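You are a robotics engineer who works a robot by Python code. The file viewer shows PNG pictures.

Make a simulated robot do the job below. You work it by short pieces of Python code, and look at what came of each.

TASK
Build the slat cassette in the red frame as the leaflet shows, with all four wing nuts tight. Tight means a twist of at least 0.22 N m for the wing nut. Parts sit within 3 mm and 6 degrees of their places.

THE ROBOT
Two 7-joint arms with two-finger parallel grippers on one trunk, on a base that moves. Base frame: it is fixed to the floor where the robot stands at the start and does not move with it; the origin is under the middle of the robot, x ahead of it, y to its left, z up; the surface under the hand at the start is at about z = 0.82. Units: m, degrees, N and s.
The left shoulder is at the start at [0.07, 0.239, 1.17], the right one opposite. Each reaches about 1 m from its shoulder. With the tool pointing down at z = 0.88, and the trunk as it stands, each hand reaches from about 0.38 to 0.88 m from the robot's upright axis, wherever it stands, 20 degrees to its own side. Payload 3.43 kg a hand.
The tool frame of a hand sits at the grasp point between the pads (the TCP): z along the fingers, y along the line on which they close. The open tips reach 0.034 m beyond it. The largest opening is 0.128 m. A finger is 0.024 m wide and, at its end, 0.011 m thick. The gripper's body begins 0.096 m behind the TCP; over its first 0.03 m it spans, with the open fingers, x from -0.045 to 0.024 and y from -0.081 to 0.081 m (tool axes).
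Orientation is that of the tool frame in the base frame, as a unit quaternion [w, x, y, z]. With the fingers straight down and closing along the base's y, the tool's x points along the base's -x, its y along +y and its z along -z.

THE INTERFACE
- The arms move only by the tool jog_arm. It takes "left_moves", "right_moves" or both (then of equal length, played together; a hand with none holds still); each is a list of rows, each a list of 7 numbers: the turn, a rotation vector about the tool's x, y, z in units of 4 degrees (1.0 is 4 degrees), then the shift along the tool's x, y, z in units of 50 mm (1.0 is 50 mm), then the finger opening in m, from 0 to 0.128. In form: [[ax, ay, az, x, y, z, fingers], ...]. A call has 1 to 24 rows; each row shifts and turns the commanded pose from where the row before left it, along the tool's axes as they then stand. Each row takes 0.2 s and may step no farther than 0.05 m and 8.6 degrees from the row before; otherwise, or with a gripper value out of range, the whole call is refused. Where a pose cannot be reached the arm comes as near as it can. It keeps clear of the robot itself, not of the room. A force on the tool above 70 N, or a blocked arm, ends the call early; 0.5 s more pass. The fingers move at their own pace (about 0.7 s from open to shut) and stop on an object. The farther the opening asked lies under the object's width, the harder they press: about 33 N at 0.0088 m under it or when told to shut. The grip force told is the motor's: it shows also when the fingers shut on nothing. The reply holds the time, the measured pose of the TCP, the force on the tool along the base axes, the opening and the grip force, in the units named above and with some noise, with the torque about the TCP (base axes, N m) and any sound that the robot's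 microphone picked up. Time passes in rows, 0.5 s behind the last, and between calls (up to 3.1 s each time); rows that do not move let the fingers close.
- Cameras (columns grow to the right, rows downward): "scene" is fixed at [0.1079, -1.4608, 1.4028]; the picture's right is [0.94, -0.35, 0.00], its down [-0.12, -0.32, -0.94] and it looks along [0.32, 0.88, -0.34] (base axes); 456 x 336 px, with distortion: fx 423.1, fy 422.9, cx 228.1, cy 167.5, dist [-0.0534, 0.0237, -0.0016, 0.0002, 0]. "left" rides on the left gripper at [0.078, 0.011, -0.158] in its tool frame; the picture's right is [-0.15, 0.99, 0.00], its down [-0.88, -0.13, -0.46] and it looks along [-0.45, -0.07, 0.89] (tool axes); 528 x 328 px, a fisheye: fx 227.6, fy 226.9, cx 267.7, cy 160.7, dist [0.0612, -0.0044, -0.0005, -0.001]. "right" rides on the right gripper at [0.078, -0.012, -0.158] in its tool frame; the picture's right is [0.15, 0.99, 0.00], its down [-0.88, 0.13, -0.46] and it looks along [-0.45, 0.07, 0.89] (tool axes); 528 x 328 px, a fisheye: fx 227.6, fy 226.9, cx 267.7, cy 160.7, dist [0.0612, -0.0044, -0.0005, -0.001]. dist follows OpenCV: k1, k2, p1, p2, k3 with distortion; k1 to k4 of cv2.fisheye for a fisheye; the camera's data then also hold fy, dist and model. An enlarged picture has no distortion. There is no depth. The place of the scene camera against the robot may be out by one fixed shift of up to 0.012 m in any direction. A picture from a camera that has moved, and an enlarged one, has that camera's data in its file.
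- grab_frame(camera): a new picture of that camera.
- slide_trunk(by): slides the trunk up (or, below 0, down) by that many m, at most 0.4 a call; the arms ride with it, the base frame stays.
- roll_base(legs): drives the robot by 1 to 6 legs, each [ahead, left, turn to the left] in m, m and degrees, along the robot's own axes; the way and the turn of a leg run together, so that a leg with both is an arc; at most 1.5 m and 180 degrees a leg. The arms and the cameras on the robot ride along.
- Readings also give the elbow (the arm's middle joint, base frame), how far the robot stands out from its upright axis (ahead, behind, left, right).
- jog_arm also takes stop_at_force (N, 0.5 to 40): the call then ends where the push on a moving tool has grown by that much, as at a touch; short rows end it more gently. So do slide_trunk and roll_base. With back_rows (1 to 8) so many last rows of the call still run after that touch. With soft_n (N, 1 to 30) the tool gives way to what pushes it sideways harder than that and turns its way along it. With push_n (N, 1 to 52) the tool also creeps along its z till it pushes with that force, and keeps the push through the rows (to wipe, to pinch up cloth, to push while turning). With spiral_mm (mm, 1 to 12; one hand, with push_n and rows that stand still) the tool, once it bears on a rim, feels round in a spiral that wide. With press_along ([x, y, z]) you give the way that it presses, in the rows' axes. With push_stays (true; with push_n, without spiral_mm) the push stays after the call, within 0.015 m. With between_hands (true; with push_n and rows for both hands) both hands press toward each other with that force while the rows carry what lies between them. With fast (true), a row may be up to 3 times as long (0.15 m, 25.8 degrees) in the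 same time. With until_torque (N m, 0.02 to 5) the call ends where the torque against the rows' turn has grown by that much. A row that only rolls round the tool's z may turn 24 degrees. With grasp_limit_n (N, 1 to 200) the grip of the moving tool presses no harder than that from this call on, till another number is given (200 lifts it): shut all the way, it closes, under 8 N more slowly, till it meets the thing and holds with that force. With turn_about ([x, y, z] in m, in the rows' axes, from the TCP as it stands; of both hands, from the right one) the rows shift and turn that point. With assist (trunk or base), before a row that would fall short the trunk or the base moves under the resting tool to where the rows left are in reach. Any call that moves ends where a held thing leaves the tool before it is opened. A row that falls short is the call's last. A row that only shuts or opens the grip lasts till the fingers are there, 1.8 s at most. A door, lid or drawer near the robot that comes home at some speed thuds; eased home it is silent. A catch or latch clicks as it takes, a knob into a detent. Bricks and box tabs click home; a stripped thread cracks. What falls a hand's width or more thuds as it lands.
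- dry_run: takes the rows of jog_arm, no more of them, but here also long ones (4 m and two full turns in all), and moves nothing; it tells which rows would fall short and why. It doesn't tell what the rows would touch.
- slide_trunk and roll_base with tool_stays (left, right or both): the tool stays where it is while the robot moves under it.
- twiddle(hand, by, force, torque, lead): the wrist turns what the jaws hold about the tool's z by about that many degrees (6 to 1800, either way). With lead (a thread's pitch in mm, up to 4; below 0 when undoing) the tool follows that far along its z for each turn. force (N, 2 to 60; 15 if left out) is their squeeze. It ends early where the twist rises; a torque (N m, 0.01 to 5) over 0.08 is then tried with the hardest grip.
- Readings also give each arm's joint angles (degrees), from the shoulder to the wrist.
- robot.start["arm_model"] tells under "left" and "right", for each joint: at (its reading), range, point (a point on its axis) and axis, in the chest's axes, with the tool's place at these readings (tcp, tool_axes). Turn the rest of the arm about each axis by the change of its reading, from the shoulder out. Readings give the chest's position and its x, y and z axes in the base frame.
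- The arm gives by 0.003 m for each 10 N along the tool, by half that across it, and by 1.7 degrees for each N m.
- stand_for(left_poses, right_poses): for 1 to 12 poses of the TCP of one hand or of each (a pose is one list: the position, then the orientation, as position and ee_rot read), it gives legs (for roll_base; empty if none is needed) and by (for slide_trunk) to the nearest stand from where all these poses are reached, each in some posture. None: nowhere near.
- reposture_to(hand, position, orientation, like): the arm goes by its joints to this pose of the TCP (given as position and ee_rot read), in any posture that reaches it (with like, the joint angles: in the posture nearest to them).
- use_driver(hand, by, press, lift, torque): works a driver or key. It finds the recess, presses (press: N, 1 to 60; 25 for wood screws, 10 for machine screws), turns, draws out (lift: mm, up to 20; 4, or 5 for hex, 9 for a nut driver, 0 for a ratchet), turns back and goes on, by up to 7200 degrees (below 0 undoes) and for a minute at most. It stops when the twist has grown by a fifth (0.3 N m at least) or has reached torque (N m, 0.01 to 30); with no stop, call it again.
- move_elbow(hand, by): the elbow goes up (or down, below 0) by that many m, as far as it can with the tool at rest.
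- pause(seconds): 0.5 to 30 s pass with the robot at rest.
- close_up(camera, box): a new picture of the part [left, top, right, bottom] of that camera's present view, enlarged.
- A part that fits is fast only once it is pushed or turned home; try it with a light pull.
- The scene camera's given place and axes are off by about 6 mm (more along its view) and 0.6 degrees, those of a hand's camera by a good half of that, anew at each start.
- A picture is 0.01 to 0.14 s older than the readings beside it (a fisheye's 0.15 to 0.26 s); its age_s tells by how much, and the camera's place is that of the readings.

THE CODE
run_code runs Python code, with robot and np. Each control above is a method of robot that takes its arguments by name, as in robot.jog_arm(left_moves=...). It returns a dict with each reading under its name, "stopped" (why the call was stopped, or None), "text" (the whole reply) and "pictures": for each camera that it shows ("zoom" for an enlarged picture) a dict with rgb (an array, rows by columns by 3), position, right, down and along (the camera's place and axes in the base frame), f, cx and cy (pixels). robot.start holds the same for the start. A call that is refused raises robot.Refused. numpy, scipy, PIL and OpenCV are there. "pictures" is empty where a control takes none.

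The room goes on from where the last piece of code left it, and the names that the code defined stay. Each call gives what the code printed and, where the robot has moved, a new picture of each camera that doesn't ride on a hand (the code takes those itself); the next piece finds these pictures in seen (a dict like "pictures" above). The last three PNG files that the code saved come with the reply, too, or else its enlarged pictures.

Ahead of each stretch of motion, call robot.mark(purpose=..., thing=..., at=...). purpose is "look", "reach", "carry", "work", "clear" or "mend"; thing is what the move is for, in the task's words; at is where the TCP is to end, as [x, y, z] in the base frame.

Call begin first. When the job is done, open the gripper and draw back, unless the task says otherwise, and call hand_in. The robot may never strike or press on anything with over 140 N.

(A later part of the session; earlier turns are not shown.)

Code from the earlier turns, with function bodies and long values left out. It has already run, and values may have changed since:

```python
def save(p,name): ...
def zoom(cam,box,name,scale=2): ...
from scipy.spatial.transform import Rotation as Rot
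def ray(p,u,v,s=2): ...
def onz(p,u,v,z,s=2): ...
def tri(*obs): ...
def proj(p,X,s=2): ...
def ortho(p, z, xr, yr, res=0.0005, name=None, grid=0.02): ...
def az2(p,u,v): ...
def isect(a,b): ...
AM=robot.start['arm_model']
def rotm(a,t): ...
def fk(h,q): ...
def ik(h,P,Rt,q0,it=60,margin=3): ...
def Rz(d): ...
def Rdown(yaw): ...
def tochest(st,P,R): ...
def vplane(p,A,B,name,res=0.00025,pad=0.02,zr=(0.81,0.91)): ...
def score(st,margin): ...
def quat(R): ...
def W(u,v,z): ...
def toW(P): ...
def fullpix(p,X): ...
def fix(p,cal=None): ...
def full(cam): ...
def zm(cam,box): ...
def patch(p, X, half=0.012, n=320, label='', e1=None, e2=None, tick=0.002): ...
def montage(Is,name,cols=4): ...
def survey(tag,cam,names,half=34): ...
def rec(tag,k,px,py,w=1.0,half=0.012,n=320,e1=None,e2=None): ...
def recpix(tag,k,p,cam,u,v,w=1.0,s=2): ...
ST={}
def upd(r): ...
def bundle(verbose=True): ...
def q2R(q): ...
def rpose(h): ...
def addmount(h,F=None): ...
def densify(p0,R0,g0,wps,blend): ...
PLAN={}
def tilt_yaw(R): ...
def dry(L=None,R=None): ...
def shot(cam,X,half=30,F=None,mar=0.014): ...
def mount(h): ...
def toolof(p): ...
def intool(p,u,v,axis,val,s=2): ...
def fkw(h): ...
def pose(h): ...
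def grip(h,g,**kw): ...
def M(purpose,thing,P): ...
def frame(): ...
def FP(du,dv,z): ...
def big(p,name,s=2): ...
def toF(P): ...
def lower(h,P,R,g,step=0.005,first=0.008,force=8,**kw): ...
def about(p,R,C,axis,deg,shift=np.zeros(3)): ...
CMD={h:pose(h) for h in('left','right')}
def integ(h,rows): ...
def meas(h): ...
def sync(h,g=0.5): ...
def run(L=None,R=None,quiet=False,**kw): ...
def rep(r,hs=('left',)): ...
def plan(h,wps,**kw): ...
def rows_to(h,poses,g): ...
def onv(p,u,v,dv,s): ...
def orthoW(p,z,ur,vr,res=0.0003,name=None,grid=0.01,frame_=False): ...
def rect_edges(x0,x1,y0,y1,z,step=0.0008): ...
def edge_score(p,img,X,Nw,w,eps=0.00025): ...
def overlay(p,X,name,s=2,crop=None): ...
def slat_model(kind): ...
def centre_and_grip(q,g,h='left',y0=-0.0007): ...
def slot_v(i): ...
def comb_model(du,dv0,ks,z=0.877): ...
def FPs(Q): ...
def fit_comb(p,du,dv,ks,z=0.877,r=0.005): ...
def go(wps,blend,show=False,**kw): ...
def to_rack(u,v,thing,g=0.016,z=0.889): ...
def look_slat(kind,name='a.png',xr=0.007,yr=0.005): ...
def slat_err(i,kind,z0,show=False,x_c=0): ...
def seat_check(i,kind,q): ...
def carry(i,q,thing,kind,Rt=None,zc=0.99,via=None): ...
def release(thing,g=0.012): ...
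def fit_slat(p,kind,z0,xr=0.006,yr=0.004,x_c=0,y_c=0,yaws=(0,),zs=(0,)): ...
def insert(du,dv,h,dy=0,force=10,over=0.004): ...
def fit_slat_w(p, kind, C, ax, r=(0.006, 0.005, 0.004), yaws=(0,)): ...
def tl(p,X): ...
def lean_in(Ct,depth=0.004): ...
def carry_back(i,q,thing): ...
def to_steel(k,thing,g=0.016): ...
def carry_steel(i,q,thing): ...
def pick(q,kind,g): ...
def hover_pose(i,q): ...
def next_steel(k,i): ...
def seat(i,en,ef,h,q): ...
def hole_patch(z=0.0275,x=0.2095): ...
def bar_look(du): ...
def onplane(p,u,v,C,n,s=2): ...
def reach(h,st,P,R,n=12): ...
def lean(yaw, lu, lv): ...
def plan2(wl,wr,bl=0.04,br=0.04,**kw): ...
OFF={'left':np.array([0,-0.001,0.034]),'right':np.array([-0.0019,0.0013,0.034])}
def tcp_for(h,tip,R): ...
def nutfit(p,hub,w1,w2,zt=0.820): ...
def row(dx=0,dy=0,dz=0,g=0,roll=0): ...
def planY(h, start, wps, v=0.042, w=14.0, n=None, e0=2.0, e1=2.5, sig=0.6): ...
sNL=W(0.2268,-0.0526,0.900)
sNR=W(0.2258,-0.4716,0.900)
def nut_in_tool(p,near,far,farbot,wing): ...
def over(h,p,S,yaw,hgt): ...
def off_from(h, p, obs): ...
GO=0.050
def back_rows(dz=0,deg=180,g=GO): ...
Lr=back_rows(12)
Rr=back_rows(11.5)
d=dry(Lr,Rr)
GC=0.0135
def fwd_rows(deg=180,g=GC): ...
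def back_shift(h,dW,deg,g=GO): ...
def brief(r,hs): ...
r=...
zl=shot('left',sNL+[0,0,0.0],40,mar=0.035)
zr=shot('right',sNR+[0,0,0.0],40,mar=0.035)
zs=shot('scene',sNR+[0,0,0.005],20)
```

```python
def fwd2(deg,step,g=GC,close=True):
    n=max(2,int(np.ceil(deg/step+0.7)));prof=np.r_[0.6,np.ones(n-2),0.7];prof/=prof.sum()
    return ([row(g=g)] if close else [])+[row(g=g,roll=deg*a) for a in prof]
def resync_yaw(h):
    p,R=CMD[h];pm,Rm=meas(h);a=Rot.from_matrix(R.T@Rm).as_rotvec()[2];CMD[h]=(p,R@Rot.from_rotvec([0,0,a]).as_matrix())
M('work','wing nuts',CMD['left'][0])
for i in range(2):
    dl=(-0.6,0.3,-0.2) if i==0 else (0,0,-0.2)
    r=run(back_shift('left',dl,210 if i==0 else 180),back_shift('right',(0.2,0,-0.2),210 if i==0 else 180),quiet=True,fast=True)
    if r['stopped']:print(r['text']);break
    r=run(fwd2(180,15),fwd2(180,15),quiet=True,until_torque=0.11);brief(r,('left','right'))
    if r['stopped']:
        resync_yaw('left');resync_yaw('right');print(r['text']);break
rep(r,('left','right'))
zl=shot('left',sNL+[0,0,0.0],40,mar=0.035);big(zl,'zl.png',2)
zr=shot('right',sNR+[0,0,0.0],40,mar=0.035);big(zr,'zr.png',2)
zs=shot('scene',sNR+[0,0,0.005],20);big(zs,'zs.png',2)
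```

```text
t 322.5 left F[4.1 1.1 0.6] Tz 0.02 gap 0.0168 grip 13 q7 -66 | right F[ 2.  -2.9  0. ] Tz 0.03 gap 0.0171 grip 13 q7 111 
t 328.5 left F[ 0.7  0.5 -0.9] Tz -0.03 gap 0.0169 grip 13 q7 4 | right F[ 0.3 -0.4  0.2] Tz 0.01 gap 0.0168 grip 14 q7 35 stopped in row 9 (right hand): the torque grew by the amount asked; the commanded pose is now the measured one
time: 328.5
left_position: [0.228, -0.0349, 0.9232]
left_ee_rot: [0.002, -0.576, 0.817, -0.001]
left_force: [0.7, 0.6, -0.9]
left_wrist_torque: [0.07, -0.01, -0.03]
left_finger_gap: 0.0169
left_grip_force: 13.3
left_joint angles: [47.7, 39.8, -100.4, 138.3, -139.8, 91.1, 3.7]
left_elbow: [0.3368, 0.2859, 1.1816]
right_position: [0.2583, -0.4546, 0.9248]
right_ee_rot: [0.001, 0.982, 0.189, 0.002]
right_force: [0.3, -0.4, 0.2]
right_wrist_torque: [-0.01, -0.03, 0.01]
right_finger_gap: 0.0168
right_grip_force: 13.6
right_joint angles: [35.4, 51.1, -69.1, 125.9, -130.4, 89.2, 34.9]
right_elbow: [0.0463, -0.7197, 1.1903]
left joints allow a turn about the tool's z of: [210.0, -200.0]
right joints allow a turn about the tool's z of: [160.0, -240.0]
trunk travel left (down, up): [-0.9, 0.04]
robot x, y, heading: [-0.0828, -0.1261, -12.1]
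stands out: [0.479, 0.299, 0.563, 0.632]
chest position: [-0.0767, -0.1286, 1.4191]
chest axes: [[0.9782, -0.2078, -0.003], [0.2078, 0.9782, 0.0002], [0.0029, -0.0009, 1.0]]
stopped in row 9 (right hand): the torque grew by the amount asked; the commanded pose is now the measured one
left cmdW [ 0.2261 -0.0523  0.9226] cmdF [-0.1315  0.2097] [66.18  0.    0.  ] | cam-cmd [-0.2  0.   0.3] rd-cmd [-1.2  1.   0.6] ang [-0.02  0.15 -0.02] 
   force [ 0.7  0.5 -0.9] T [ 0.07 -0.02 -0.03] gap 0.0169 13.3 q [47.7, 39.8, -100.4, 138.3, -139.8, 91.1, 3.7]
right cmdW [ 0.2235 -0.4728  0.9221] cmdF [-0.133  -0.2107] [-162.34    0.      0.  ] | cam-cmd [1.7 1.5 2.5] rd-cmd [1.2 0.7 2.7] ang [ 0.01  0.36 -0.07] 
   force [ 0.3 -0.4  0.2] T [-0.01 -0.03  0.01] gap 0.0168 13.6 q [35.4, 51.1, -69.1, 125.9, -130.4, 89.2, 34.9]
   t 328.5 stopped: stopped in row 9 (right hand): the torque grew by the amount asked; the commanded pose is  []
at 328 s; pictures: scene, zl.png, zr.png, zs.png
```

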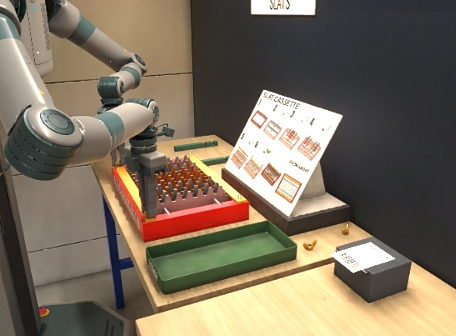

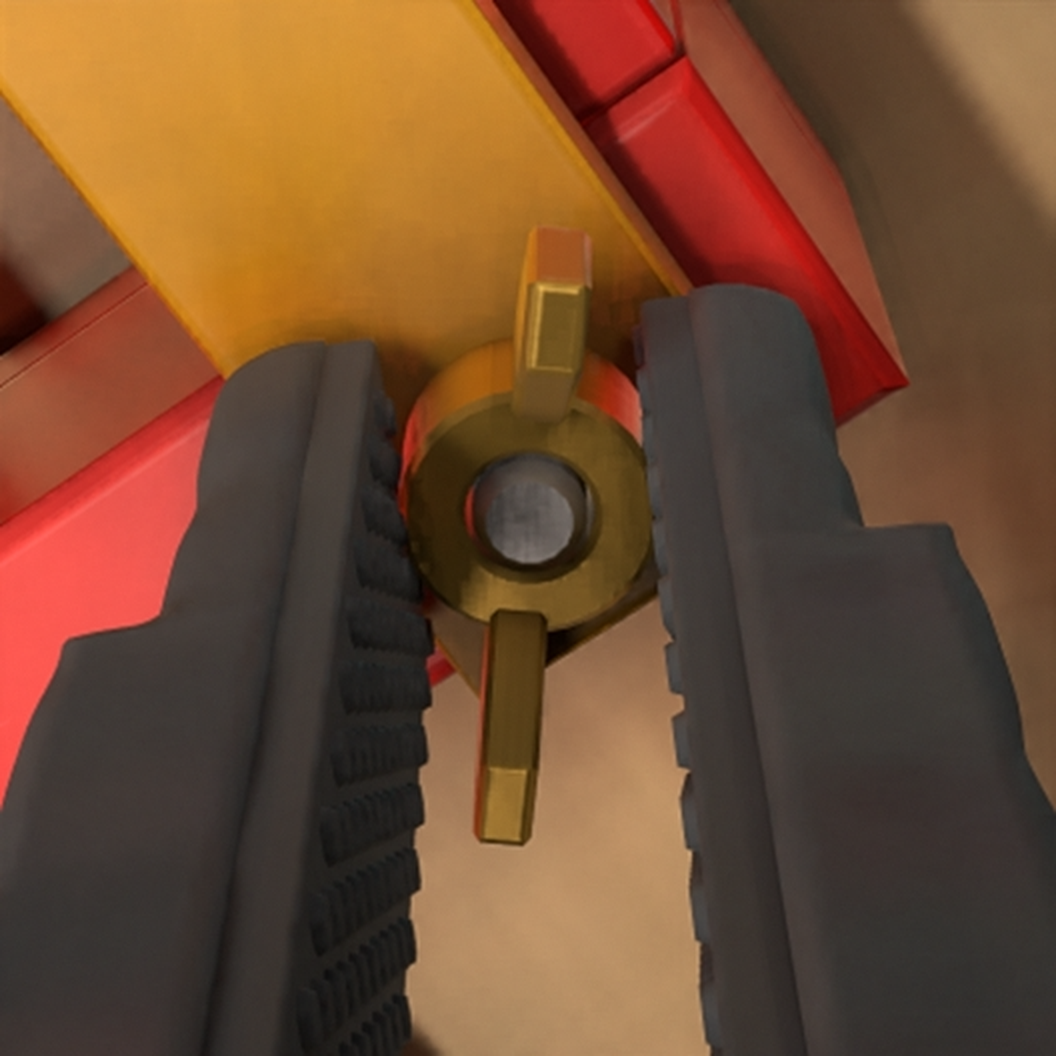

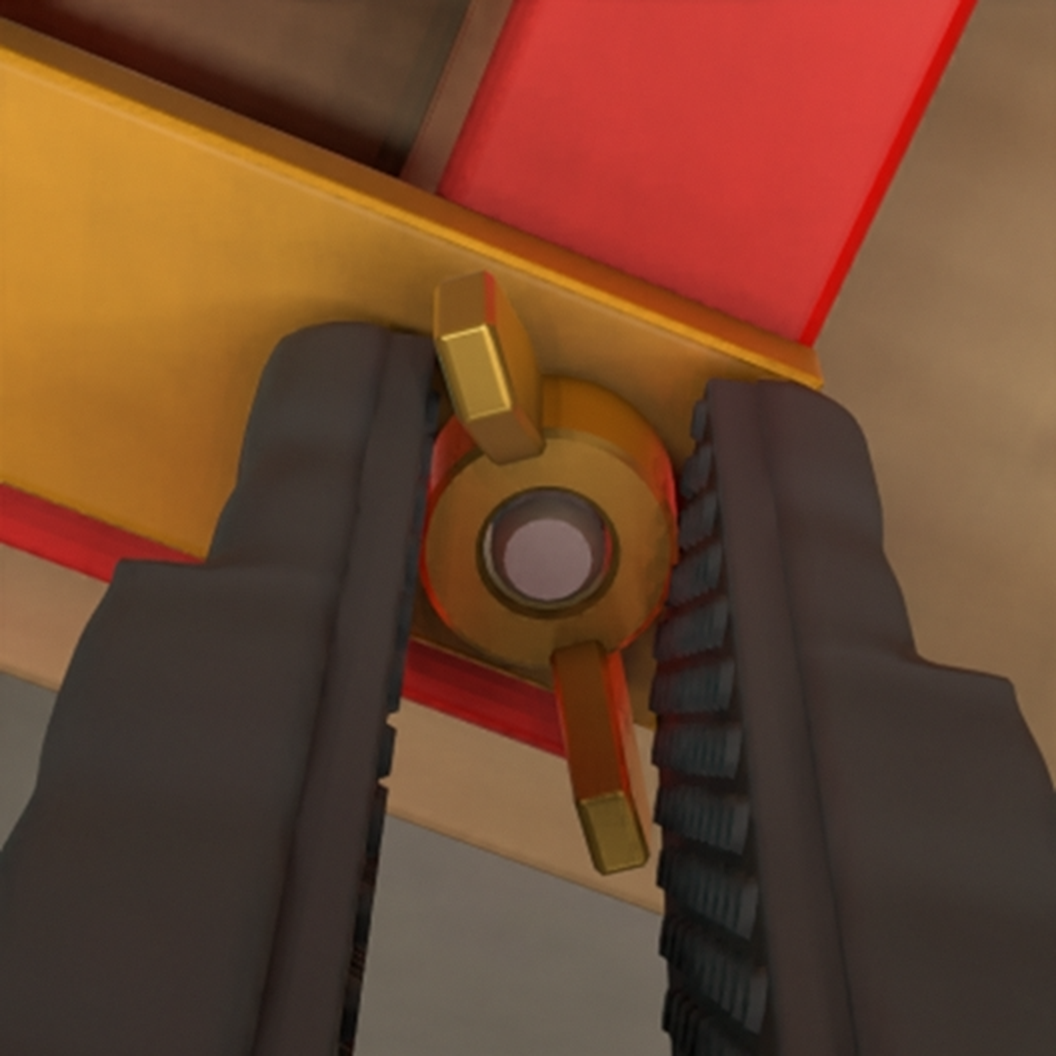

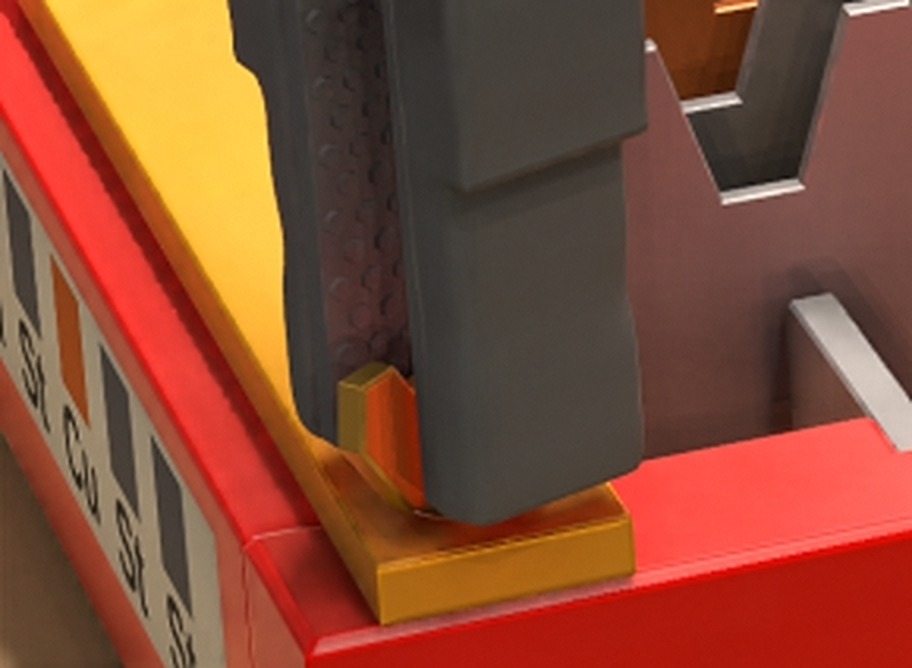

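```python
def wingang(p,a,b,z=0.909):
    d=toW(onz(p,*a,z)-onz(p,*b,z));t=tl(p,onz(p,*a,z))-tl(p,onz(p,*b,z));return np.degrees(np.arctan2(d[1],d[0])).round(1),np.degrees(np.arctan2(t[1],t[0])).round(1)
print('before',wingang(zr,(474,371),(613,833)),'left',wingang(zl,(557,326),(507,805)))
for h in('left','right'):CMD[h]=meas(h)
y0=tilt_yaw(CMD['right'][1])[0]
M('work','wing nut',CMD['right'][0])
r=upd(robot.jog_arm(right_moves=[row(g=GC,roll=1.8)]*24,until_torque=0.33));brief(r,('right',))
CMD['right']=meas('right') if r['stopped'] else integ('right',[row(g=GC,roll=1.8)]*24)
print('turned',y0-tilt_yaw(CMD['right'][1])[0],[l for l in r['text'].split('\n') if 'sound' in l or 'heard' in l])
zr=shot('right',sNR+[0,0,0.0],40,mar=0.035);big(zr,'zr.png',2)
zs=shot('scene',sNR+[0,0,0.005],20);big(zs,'zs.png',2)
```

```text
before (np.float64(41.2), np.float64(-23.5)) left (np.float64(-127.3), np.float64(13.5))
t 333.4 right F[-0.4 -1.2  0.6] Tz 0.15 gap 0.0173 grip 15 q7 54 stopped in row 13 (right hand): the torque grew by the amount asked; the commanded pose is now the measured one
turned -339.09452885653417 []
at 333 s; pictures: scene, zr.png, zs.png
```

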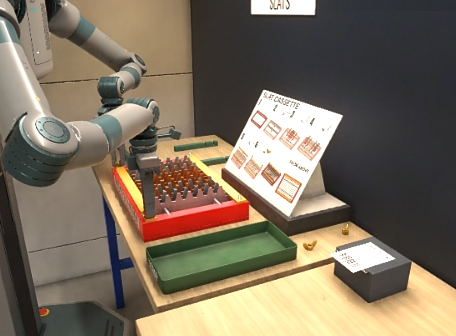

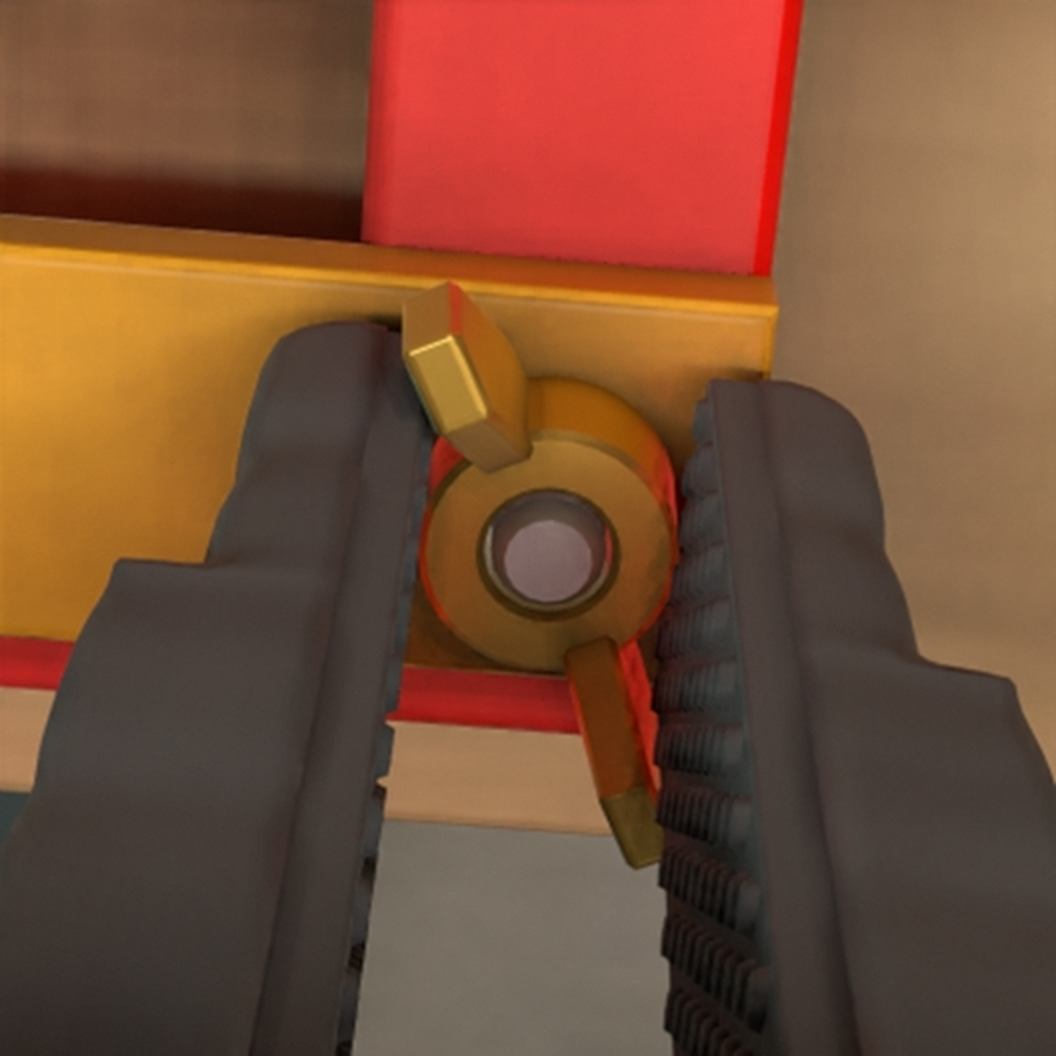

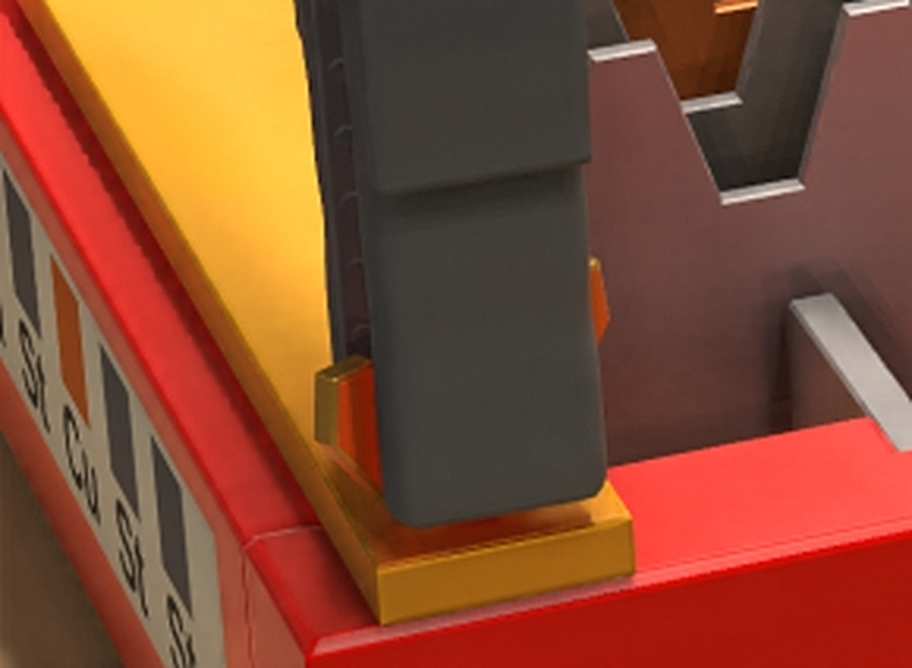

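```python
print('right after',wingang(zr,(448,383),(635,828)))
y0=tilt_yaw(CMD['left'][1])[0]
M('work','wing nut',CMD['left'][0])
rows=[row(g=GC,roll=4.0)]*24
r=upd(robot.jog_arm(left_moves=rows,until_torque=0.33));brief(r,('left','right'))
CMD['left']=meas('left') if r['stopped'] else integ('left',rows)
print('turned',(y0-tilt_yaw(CMD['left'][1])[0])%360,[l for l in r['text'].split('\n') if 'sound' in l or 'heard' in l])
zl=shot('left',sNL+[0,0,0.0],40,mar=0.035);big(zl,'zl.png',2)
zr=shot('right',sNR+[0,0,0.0],40,mar=0.035);big(zr,'zr.png',2)
```

```text
right after (np.float64(25.9), np.float64(-29.1))
t 338.3 left F[ 0.5  0.5 -0.7] Tz 0.02 gap 0.0172 grip 14 q7 -57 | right F[0.9 0.9 0.1] Tz 0.06 gap 0.0173 grip 15 q7 54 stopped in row 19 (left hand): the torque grew by the amount asked; the commanded pose is now the measured one
turned 72.13274567475 []
at 338 s; pictures: scene, zl.png, zr.png
```

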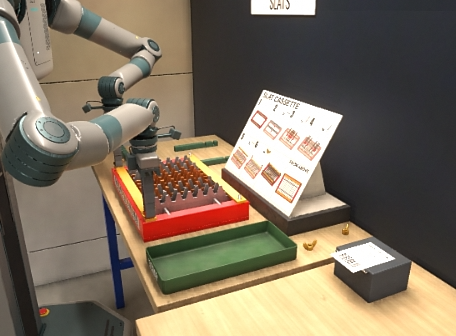

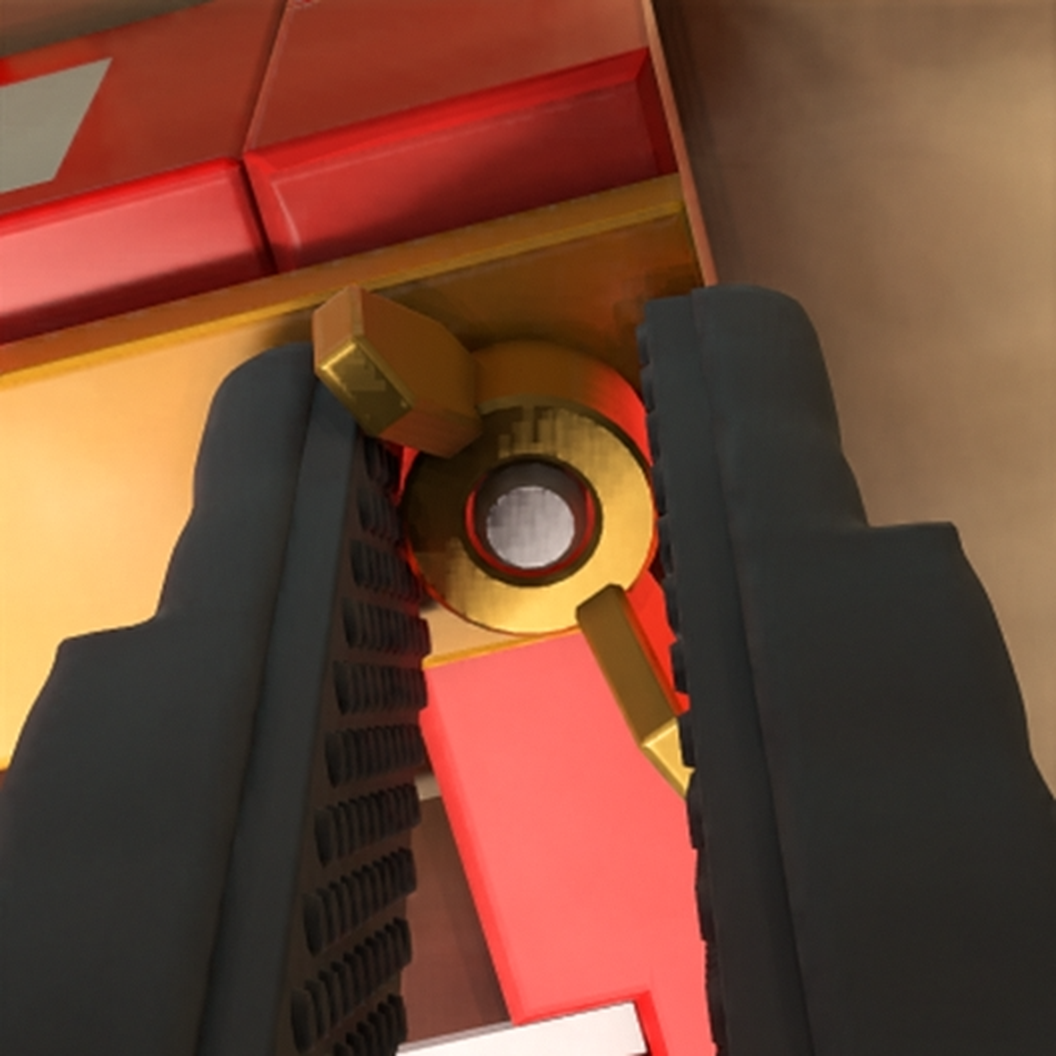

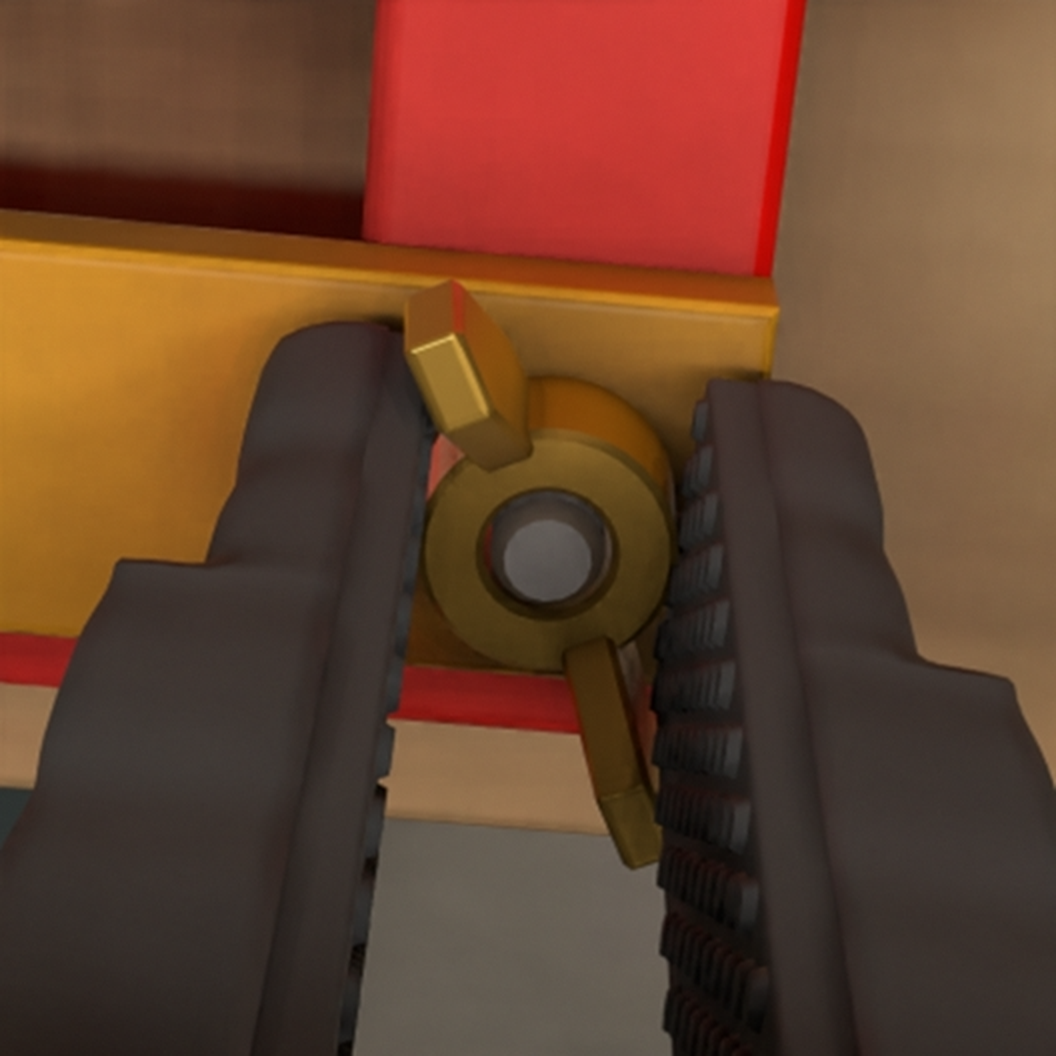

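```python
print('left before',wingang(zl,(370,380),(680,765)))
rows=[row(g=GC,roll=1.25)]*2+[row(g=GC)]*3
M('work','wing nuts',CMD['left'][0])
r=run(rows,rows,quiet=True);brief(r,('left','right'));print([l for l in r['text'].split('\n') if 'mean' in l or 'torque' in l or 'sound' in l])
zl=shot('left',sNL+[0,0,0.0],40,mar=0.035);big(zl,'zl.png',2)
zr=shot('right',sNR+[0,0,0.0],40,mar=0.035);big(zr,'zr.png',2)
```

```text
left before (np.float64(-157.7), np.float64(-28.2))
t 339.3 left F[-0.7  0.6  0. ] Tz 0.30 gap 0.0176 grip 15 q7 -59 | right F[1.1 1.2 0.4] Tz 0.35 gap 0.0173 grip 15 q7 56 
['left_mean force: [-0.8, 0.74, 0.13]', 'left_wrist_torque: [0.08, -0.13, 0.3]', 'right_mean force: [0.53, 0.3, -0.12]', 'right_wrist_torque: [-0.05, 0.1, 0.35]']
at 339 s; pictures: scene, zl.png, zr.png
```

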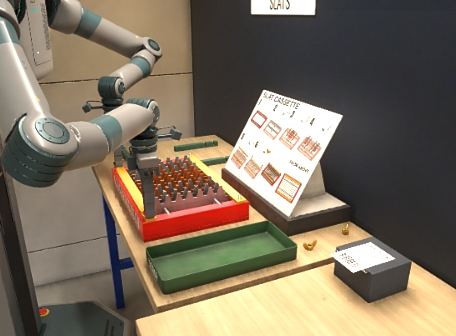

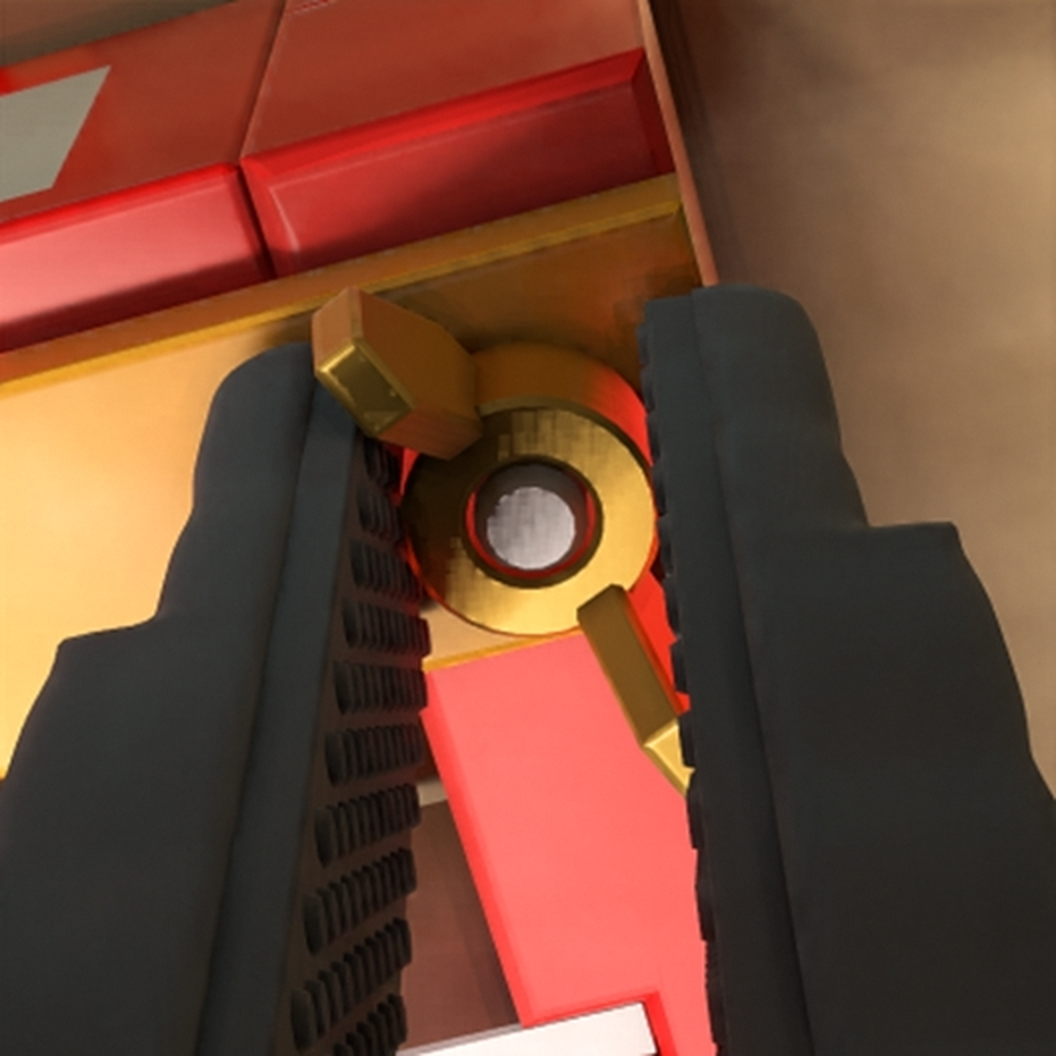

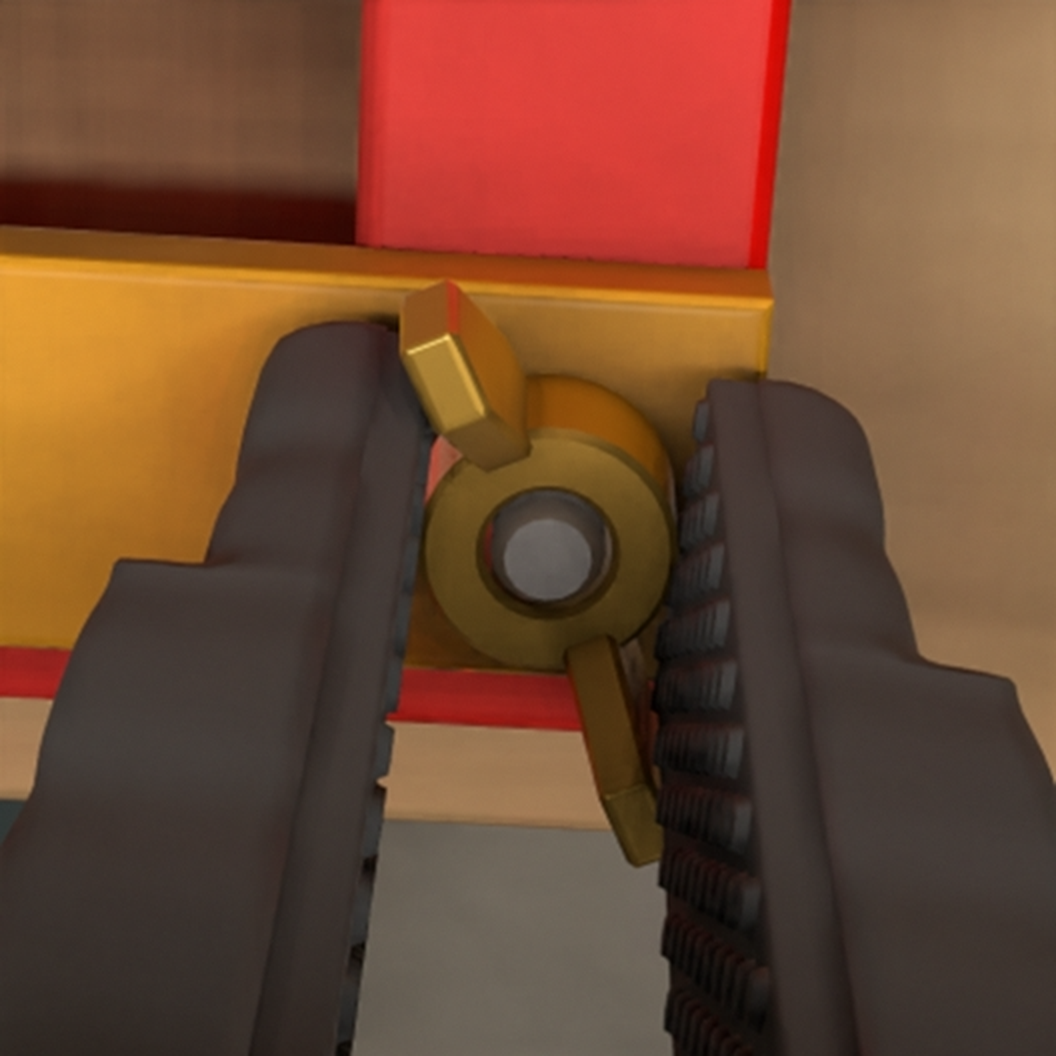

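```python
def family(h,st,P,R,n=60):
    rg=np.array(AM[h]['range']);out=[]
    AMr=AM[h]['range'];AM[h]['range']=[list(x) for x in AMr];AM[h]['range'][6]=[-400,400]
    for k in range(n):
        q=np.array([65,35,-90,70,-105,70,-150.])+np.random.randn(7)*np.array([25,20,30,5,30,15,10])
        q,ok=ik(h,*tochest(st,P,R),q,it=40)
        if ok and q[2]<0 and q[4]<0 and q[5]>0:out.append(q)
    AM[h]['range']=AMr
    if not out:return None
    out=np.array(out);out=out[np.argsort(out[:,2])]
    return out
def stW(u,v,hd,dz):
    p=W(u,v,0);return (p[0],p[1],hd+4.15,dz)
RN4=lean(27,-3,-6)
for st_ in[(0,-0.22,5,0.25),(0,-0.30,5,0.25),(0.0,-0.34,0,0.25),(0,-0.30,5,0.14),(0,-0.34,10,0.14)]:
    st=stW(*st_);print(st_)
    for nm,P,R in(('N4',W(0.711,-0.675,0.866),RN4),('N3',W(0.579,-0.694,0.866),lean(0,0,0)),('sFL',W(0.488,-0.053,0.93),lean(20,0,0))):
        F=family('right',st,P,R,30)
        if F is None:print('  ',nm,None);continue
        for q3 in(-130,-110,-90):
            q=F[np.argmin(abs(F[:,2]-q3))];print('  ',nm,q.round(0),end='')
        print()
```

```text
(0, -0.22, 5, 0.25)
   N4 [  74.   41. -127.   47.  -54.   46. -209.]   N4 [  68.   44. -108.   47.  -71.   52. -205.]   N4 [  61.   45.  -89.   47.  -85.   58. -203.]
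   N3 [  79.   57. -128.   80.  -88.   42. -151.]   N3 [  68.   60. -110.   80.  -96.   50. -151.]   N3 [  55.   61.  -90.   80. -102.   58. -153.]
   sFL [  85.   -9. -127.   84.  -91.   54. -101.]   sFL [  74.   -3. -111.   84. -104.   69. -103.]   sFL [  60.    0.  -92.   84. -119.   85. -110.]
(0, -0.3, 5, 0.25)
   N4 [  73.   41. -118.   56.  -72.   46. -191.]   N4 [  70.   42. -110.   56.  -78.   49. -190.]   N4 [  61.   43.  -90.   56.  -92.   58. -189.]
   N3 [  81.   52. -131.   87.  -95.   42. -136.]   N3 [  69.   56. -111.   87. -102.   52. -138.]   N3 [  56.   57.  -91.   87. -108.   61. -140.]
   sFL [  84.  -20. -129.   68.  -80.   54. -108.]   sFL [  72.  -14. -110.   68. -101.   70. -108.]   sFL [  60.  -11.  -91.   68. -119.   84. -113.]
(0.0, -0.34, 0, 0.25)
   N4 [  72.   31. -114.   53.  -76.   50. -188.]   N4 [  71.   32. -110.   53.  -80.   51. -187.]   N4 [  63.   33.  -91.   53.  -94.   59. -187.]
   N3 [  78.   43. -125.   85.  -97.   47. -132.]   N3 [  69.   46. -109.   85. -104.   56. -134.]   N3 [  58.   48.  -90.   85. -111.   65. -138.]
   sFL None
(0, -0.3, 5, 0.14)
   N4 [  86.   47. -121.   71.  -75.   53. -183.]   N4 [  82.   49. -112.   71.  -81.   57. -182.]   N4 [  71.   50.  -91.   71.  -92.   66. -182.]
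   N3 [  92.   59. -128.   98.  -94.   54. -135.]   N3 [  81.   62. -111.   98.  -99.   62. -136.]   N3 [  64.   63.  -87.   98. -105.   72. -138.]
   sFL [  93.  -15. -118.   78.  -80.   62. -105.]   sFL [  87.  -13. -110.   78.  -88.   70. -104.]   sFL [  73.  -10.  -92.   78. -106.   87. -106.]
(0, -0.34, 10, 0.14)
   N4 [  90.   51. -126.   78.  -77.   49. -176.]   N4 [  80.   54. -109.   78.  -86.   57. -174.]   N4 [  69.   56.  -90.   78.  -95.   65. -174.]
   N3 [  91.   64. -126.  104.  -99.   56. -127.]   N3 [  79.   67. -109.  104. -102.   63. -129.]   N3 [  65.   67.  -90.  104. -106.   70. -131.]
   sFL [ 100.  -20. -130.   75.  -64.   52. -108.]   sFL [  86.  -12. -110.   75.  -88.   71. -103.]   sFL [  72.  -10.  -89.   75. -108.   89. -106.]
at 339 s; pictures: none, as the robot has not moved
```

```python
yl=tilt_yaw(CMD['left'][1])[0];yr=tilt_yaw(CMD['right'][1])[0]%360;print(yl,yr)
M('clear','wing nuts',W(0.25,-0.70,1.05))
r=run([row(g=0.03)],[row(g=0.03)],quiet=True);brief(r,('left','right'))
pl_=CMD['left'][0];pr_=CMD['right'][0]
wl=[(pl_+W(0.002,0,0.028),yl,0,0,0.03),(W(0.275,-0.035,0.985),yl,0,0,0.03),(W(0.36,0.06,1.03),yl,0,0,0.03),(W(0.38,0.16,1.05),yl,0,0,0.03)]
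wr=[(pr_+W(0,0,0.05),yr,0,0,0.03),(W(0.24,-0.54,1.02),yr-4,0,0,0.02),(W(0.25,-0.72,1.04),160,0,0,0.012)]
L=planY('left',(yl,0,0),wl,v=0.036,w=7,sig=0.35);R_=planY('right',(yr,0,0),wr,n=len(L),v=0.036,w=7,sig=0.35)
print(np.array([np.r_[toW(p),toW(p2),tilt_yaw(R2)[0]] for (p,R),(p2,R2) in zip(PLAN['left'],PLAN['right'])]).round(3))
d=dry(L,R_)
if 'every row' in d['text']:
    r=run(L,R_)
    zs=shot('scene',sNR+[0,0,0.005],20);big(zs,'zs.png',2)
    zs2=shot('scene',sNL+[0,0,0.005],16);big(zs2,'zs2.png',2)
    pr=full('right');big(pr,'r.png',2)
```

```text
-8.4496094616842 174.25077979267368
t 339.9 left F[-0.5 -0.3 -0.1] Tz -0.01 gap 0.0294 grip 0 q7 -59 | right F[ 0.3  0.5 -0.1] Tz -0.02 gap 0.0294 grip 0 q7 56 
[[  0.227  -0.052   0.933   0.225  -0.471   0.934 174.251]
 [  0.235  -0.05    0.954   0.226  -0.471   0.958 174.223]
 [  0.259  -0.041   0.974   0.228  -0.484   0.983 173.475]
 [  0.283  -0.025   0.989   0.234  -0.51    1.    171.981]
 [  0.304  -0.003   1.      0.239  -0.537   1.016 170.428]
 [  0.325   0.021   1.011   0.242  -0.568   1.023 168.684]
 [  0.346   0.044   1.023   0.243  -0.599   1.027 166.875]
 [  0.361   0.071   1.032   0.245  -0.631   1.03  165.065]
 [  0.368   0.102   1.038   0.247  -0.663   1.034 163.256]
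 [  0.375   0.133   1.045   0.249  -0.693   1.037 161.52 ]
 [  0.379   0.153   1.049   0.25   -0.713   1.039 160.398]
 [  0.38    0.16    1.05    0.25   -0.72    1.04  160.   ]]
12 rows; every row is in reach
left cmdW [0.38 0.16 1.05] cmdF [0.0219 0.4224] [-8.45 -0.   -0.  ] | cam-cmd [-2.1 -2.2  0.2] rd-cmd [-1.6 -1.  -0.1] ang [ 0.19  0.12 -0.26] 
   force [ 0.2 -0.3 -0.6] T [0.01 0.01 0.05] gap 0.0294 0.1 q [88.8, 79.3, -115.3, 134.9, -109.8, 71.4, -113.2]
right cmdW [ 0.25 -0.72  1.04] cmdF [-0.1059 -0.4579] [160.  -0.   0.] | cam-cmd [ 1.3 -1.1 -0.2] rd-cmd [-1.5 -1.5 -0.1] ang [ 0.05 -0.13  0.24] 
   force [ 0.5 -0.1  0.2] T [-0.01 -0.04  0.  ] gap 0.0126 0.0 q [38.5, 70.8, -48.6, 108.5, -106.6, 86.8, 36.0]
   t 343.0 stopped:  []
at 343 s; pictures: scene, zs.png, zs2.png, r.png
```

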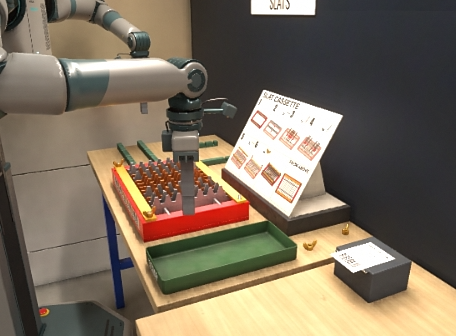

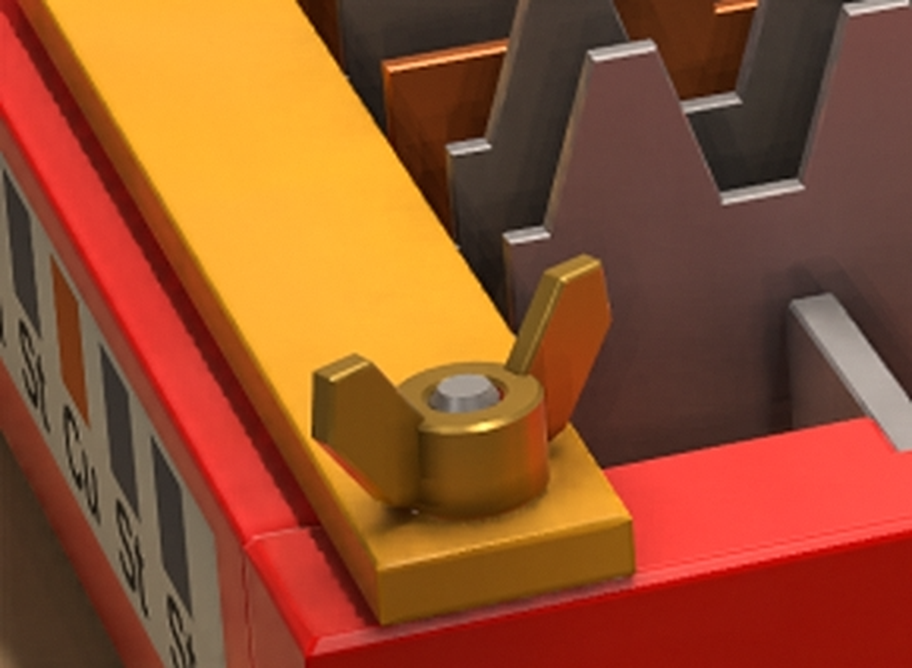

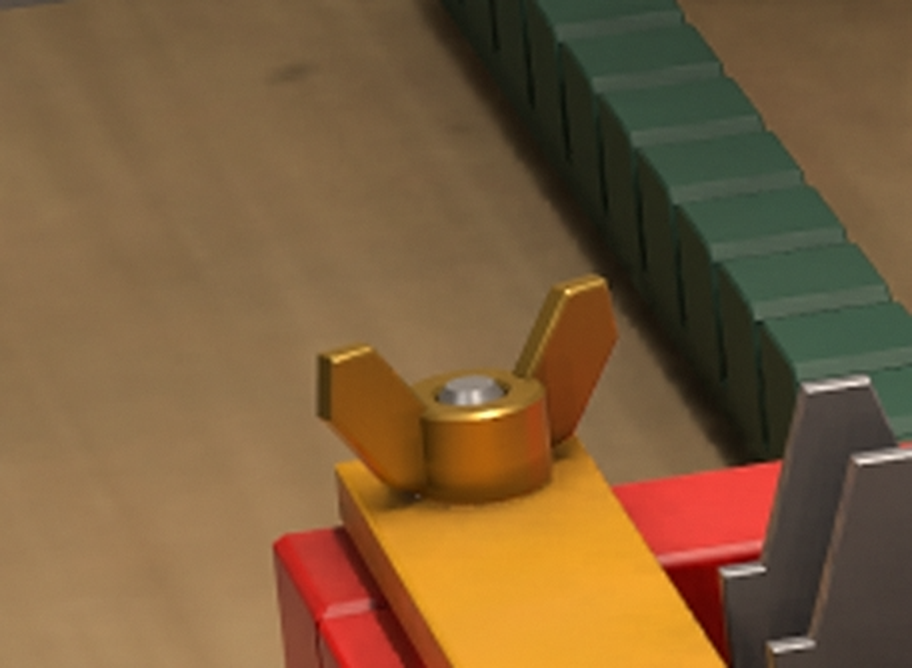

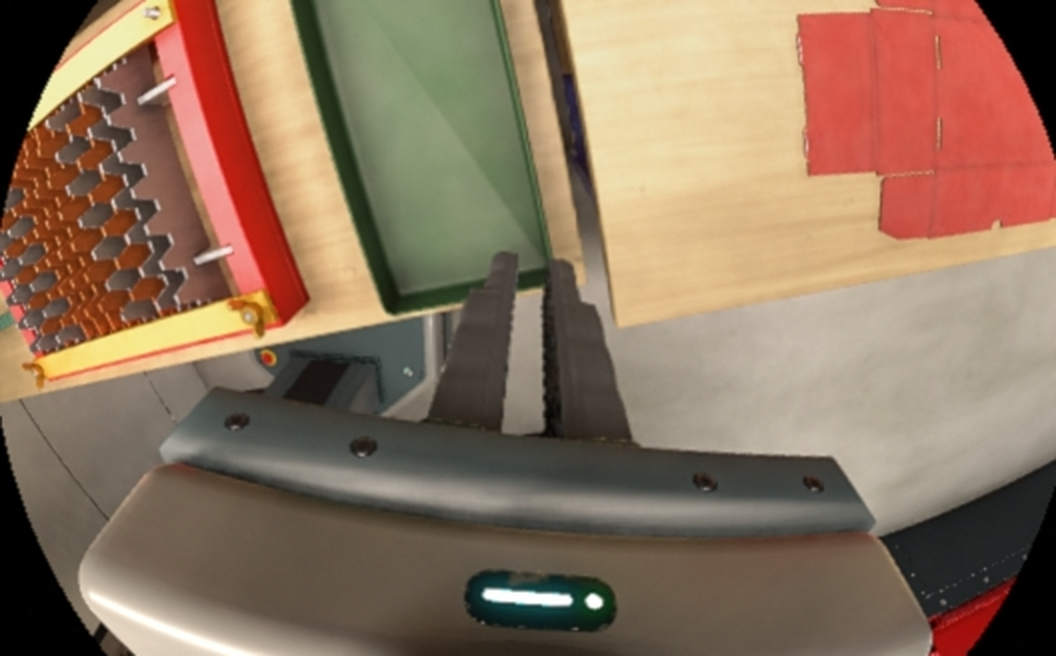

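```python
x0,y0,h0=ST['robot x, y, heading'];tg=W(-0.005,-0.20,0);th=np.radians(9.15-h0)
d=Rz(h0).T@(tg-np.array([x0,y0,0]));A=np.array([[np.sin(th),-(1-np.cos(th))],[1-np.cos(th),np.sin(th)]])/th
al=np.linalg.solve(A,d[:2]);print(d,al)
pe=Rz(np.degrees(th))@(CMD['right'][0]-[x0,y0,0])+tg;print('right hand will end at',toW(pe), 'left',toW(Rz(np.degrees(th))@(CMD['left'][0]-[x0,y0,0])+tg))
M('reach','wing nut',pe)
r=upd(robot.roll_base(legs=[[float(al[0]),float(al[1]),float(np.degrees(th))]]));print(r['text'])
for h in('left','right'):CMD[h]=meas(h)
rep(r,('left','right'))
pr=full('right');big(pr,'r.png',2)
zr=shot('right',W(0.579,-0.694,0.832),30,mar=0.03);big(zr,'zr.png',2)
z3=zm('scene',[295,215,365,262]);big(z3,'z3.png',2)
```

```text
[ 0.1057 -0.0528  0.    ] [ 0.0947 -0.0717]
right hand will end at [ 0.531  -0.6356  1.04  ] left [0.3332 0.2317 1.05  ]
time: 345.3
left_position: [0.3157, 0.2514, 1.049]
left_ee_rot: [0.002, -0.149, 0.989, -0.001]
left_force: [-0.4, -0.1, -0.4]
left_wrist_torque: [-0.01, -0.02, 0.01]
left_finger_gap: 0.0294
left_grip_force: 0.0
left_joint angles: [88.7, 79.3, -115.3, 135.0, -109.9, 71.4, -113.1]
left_elbow: [0.0822, 0.4729, 1.4021]
right_position: [0.5757, -0.5987, 1.0396]
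right_ee_rot: [0.001, 0.999, 0.047, 0.001]
right_force: [0.1, 0.4, 0.5]
right_wrist_torque: [0.0, 0.0, 0.02]
right_finger_gap: 0.0126
right_grip_force: 0.0
right_joint angles: [38.4, 71.0, -48.6, 108.9, -106.9, 86.7, 36.3]
right_elbow: [0.2992, -0.7988, 1.3062]
trunk travel left (down, up): [-0.9, 0.04]
robot x, y, heading: [0.0124, -0.203, 9.3]
stands out: [0.591, 0.299, 0.731, 0.718]
chest position: [0.0155, -0.2023, 1.42]
chest axes: [[0.9871, 0.1601, -0.002], [-0.1601, 0.9871, 0.0], [0.002, 0.0003, 1.0]]
left cmdW [0.3328 0.228  1.0493] cmdF [-0.0254  0.4903] [12.86  0.22 -0.19] | cam-cmd [-0.3  0.1  0.3] rd-cmd [ 0.3 -0.1 -0.3] ang [-0.05 -0.01 -0.04] 
   force [-0.4 -0.1 -0.4] T [-0.01 -0.02  0.01] gap 0.0294 0.0 q [88.7, 79.3, -115.3, 135.0, -109.9, 71.4, -113.1]
right cmdW [ 0.5315 -0.6398  1.0396] cmdF [ 0.1754 -0.377 ] [-178.73    0.1    -0.11] | cam-cmd [ 0.7 -1.  -0. ] rd-cmd [-0.7  1.   0. ] ang [ 0.01 -0.    0.  ] 
   force [0.1 0.4 0.5] T [0.   0.   0.02] gap 0.0126 0.0 q [38.4, 71.0, -48.6, 108.9, -106.9, 86.7, 36.3]
   t 345.3 stopped:  []
at 345 s; pictures: scene, r.png, zr.png, z3.png
```

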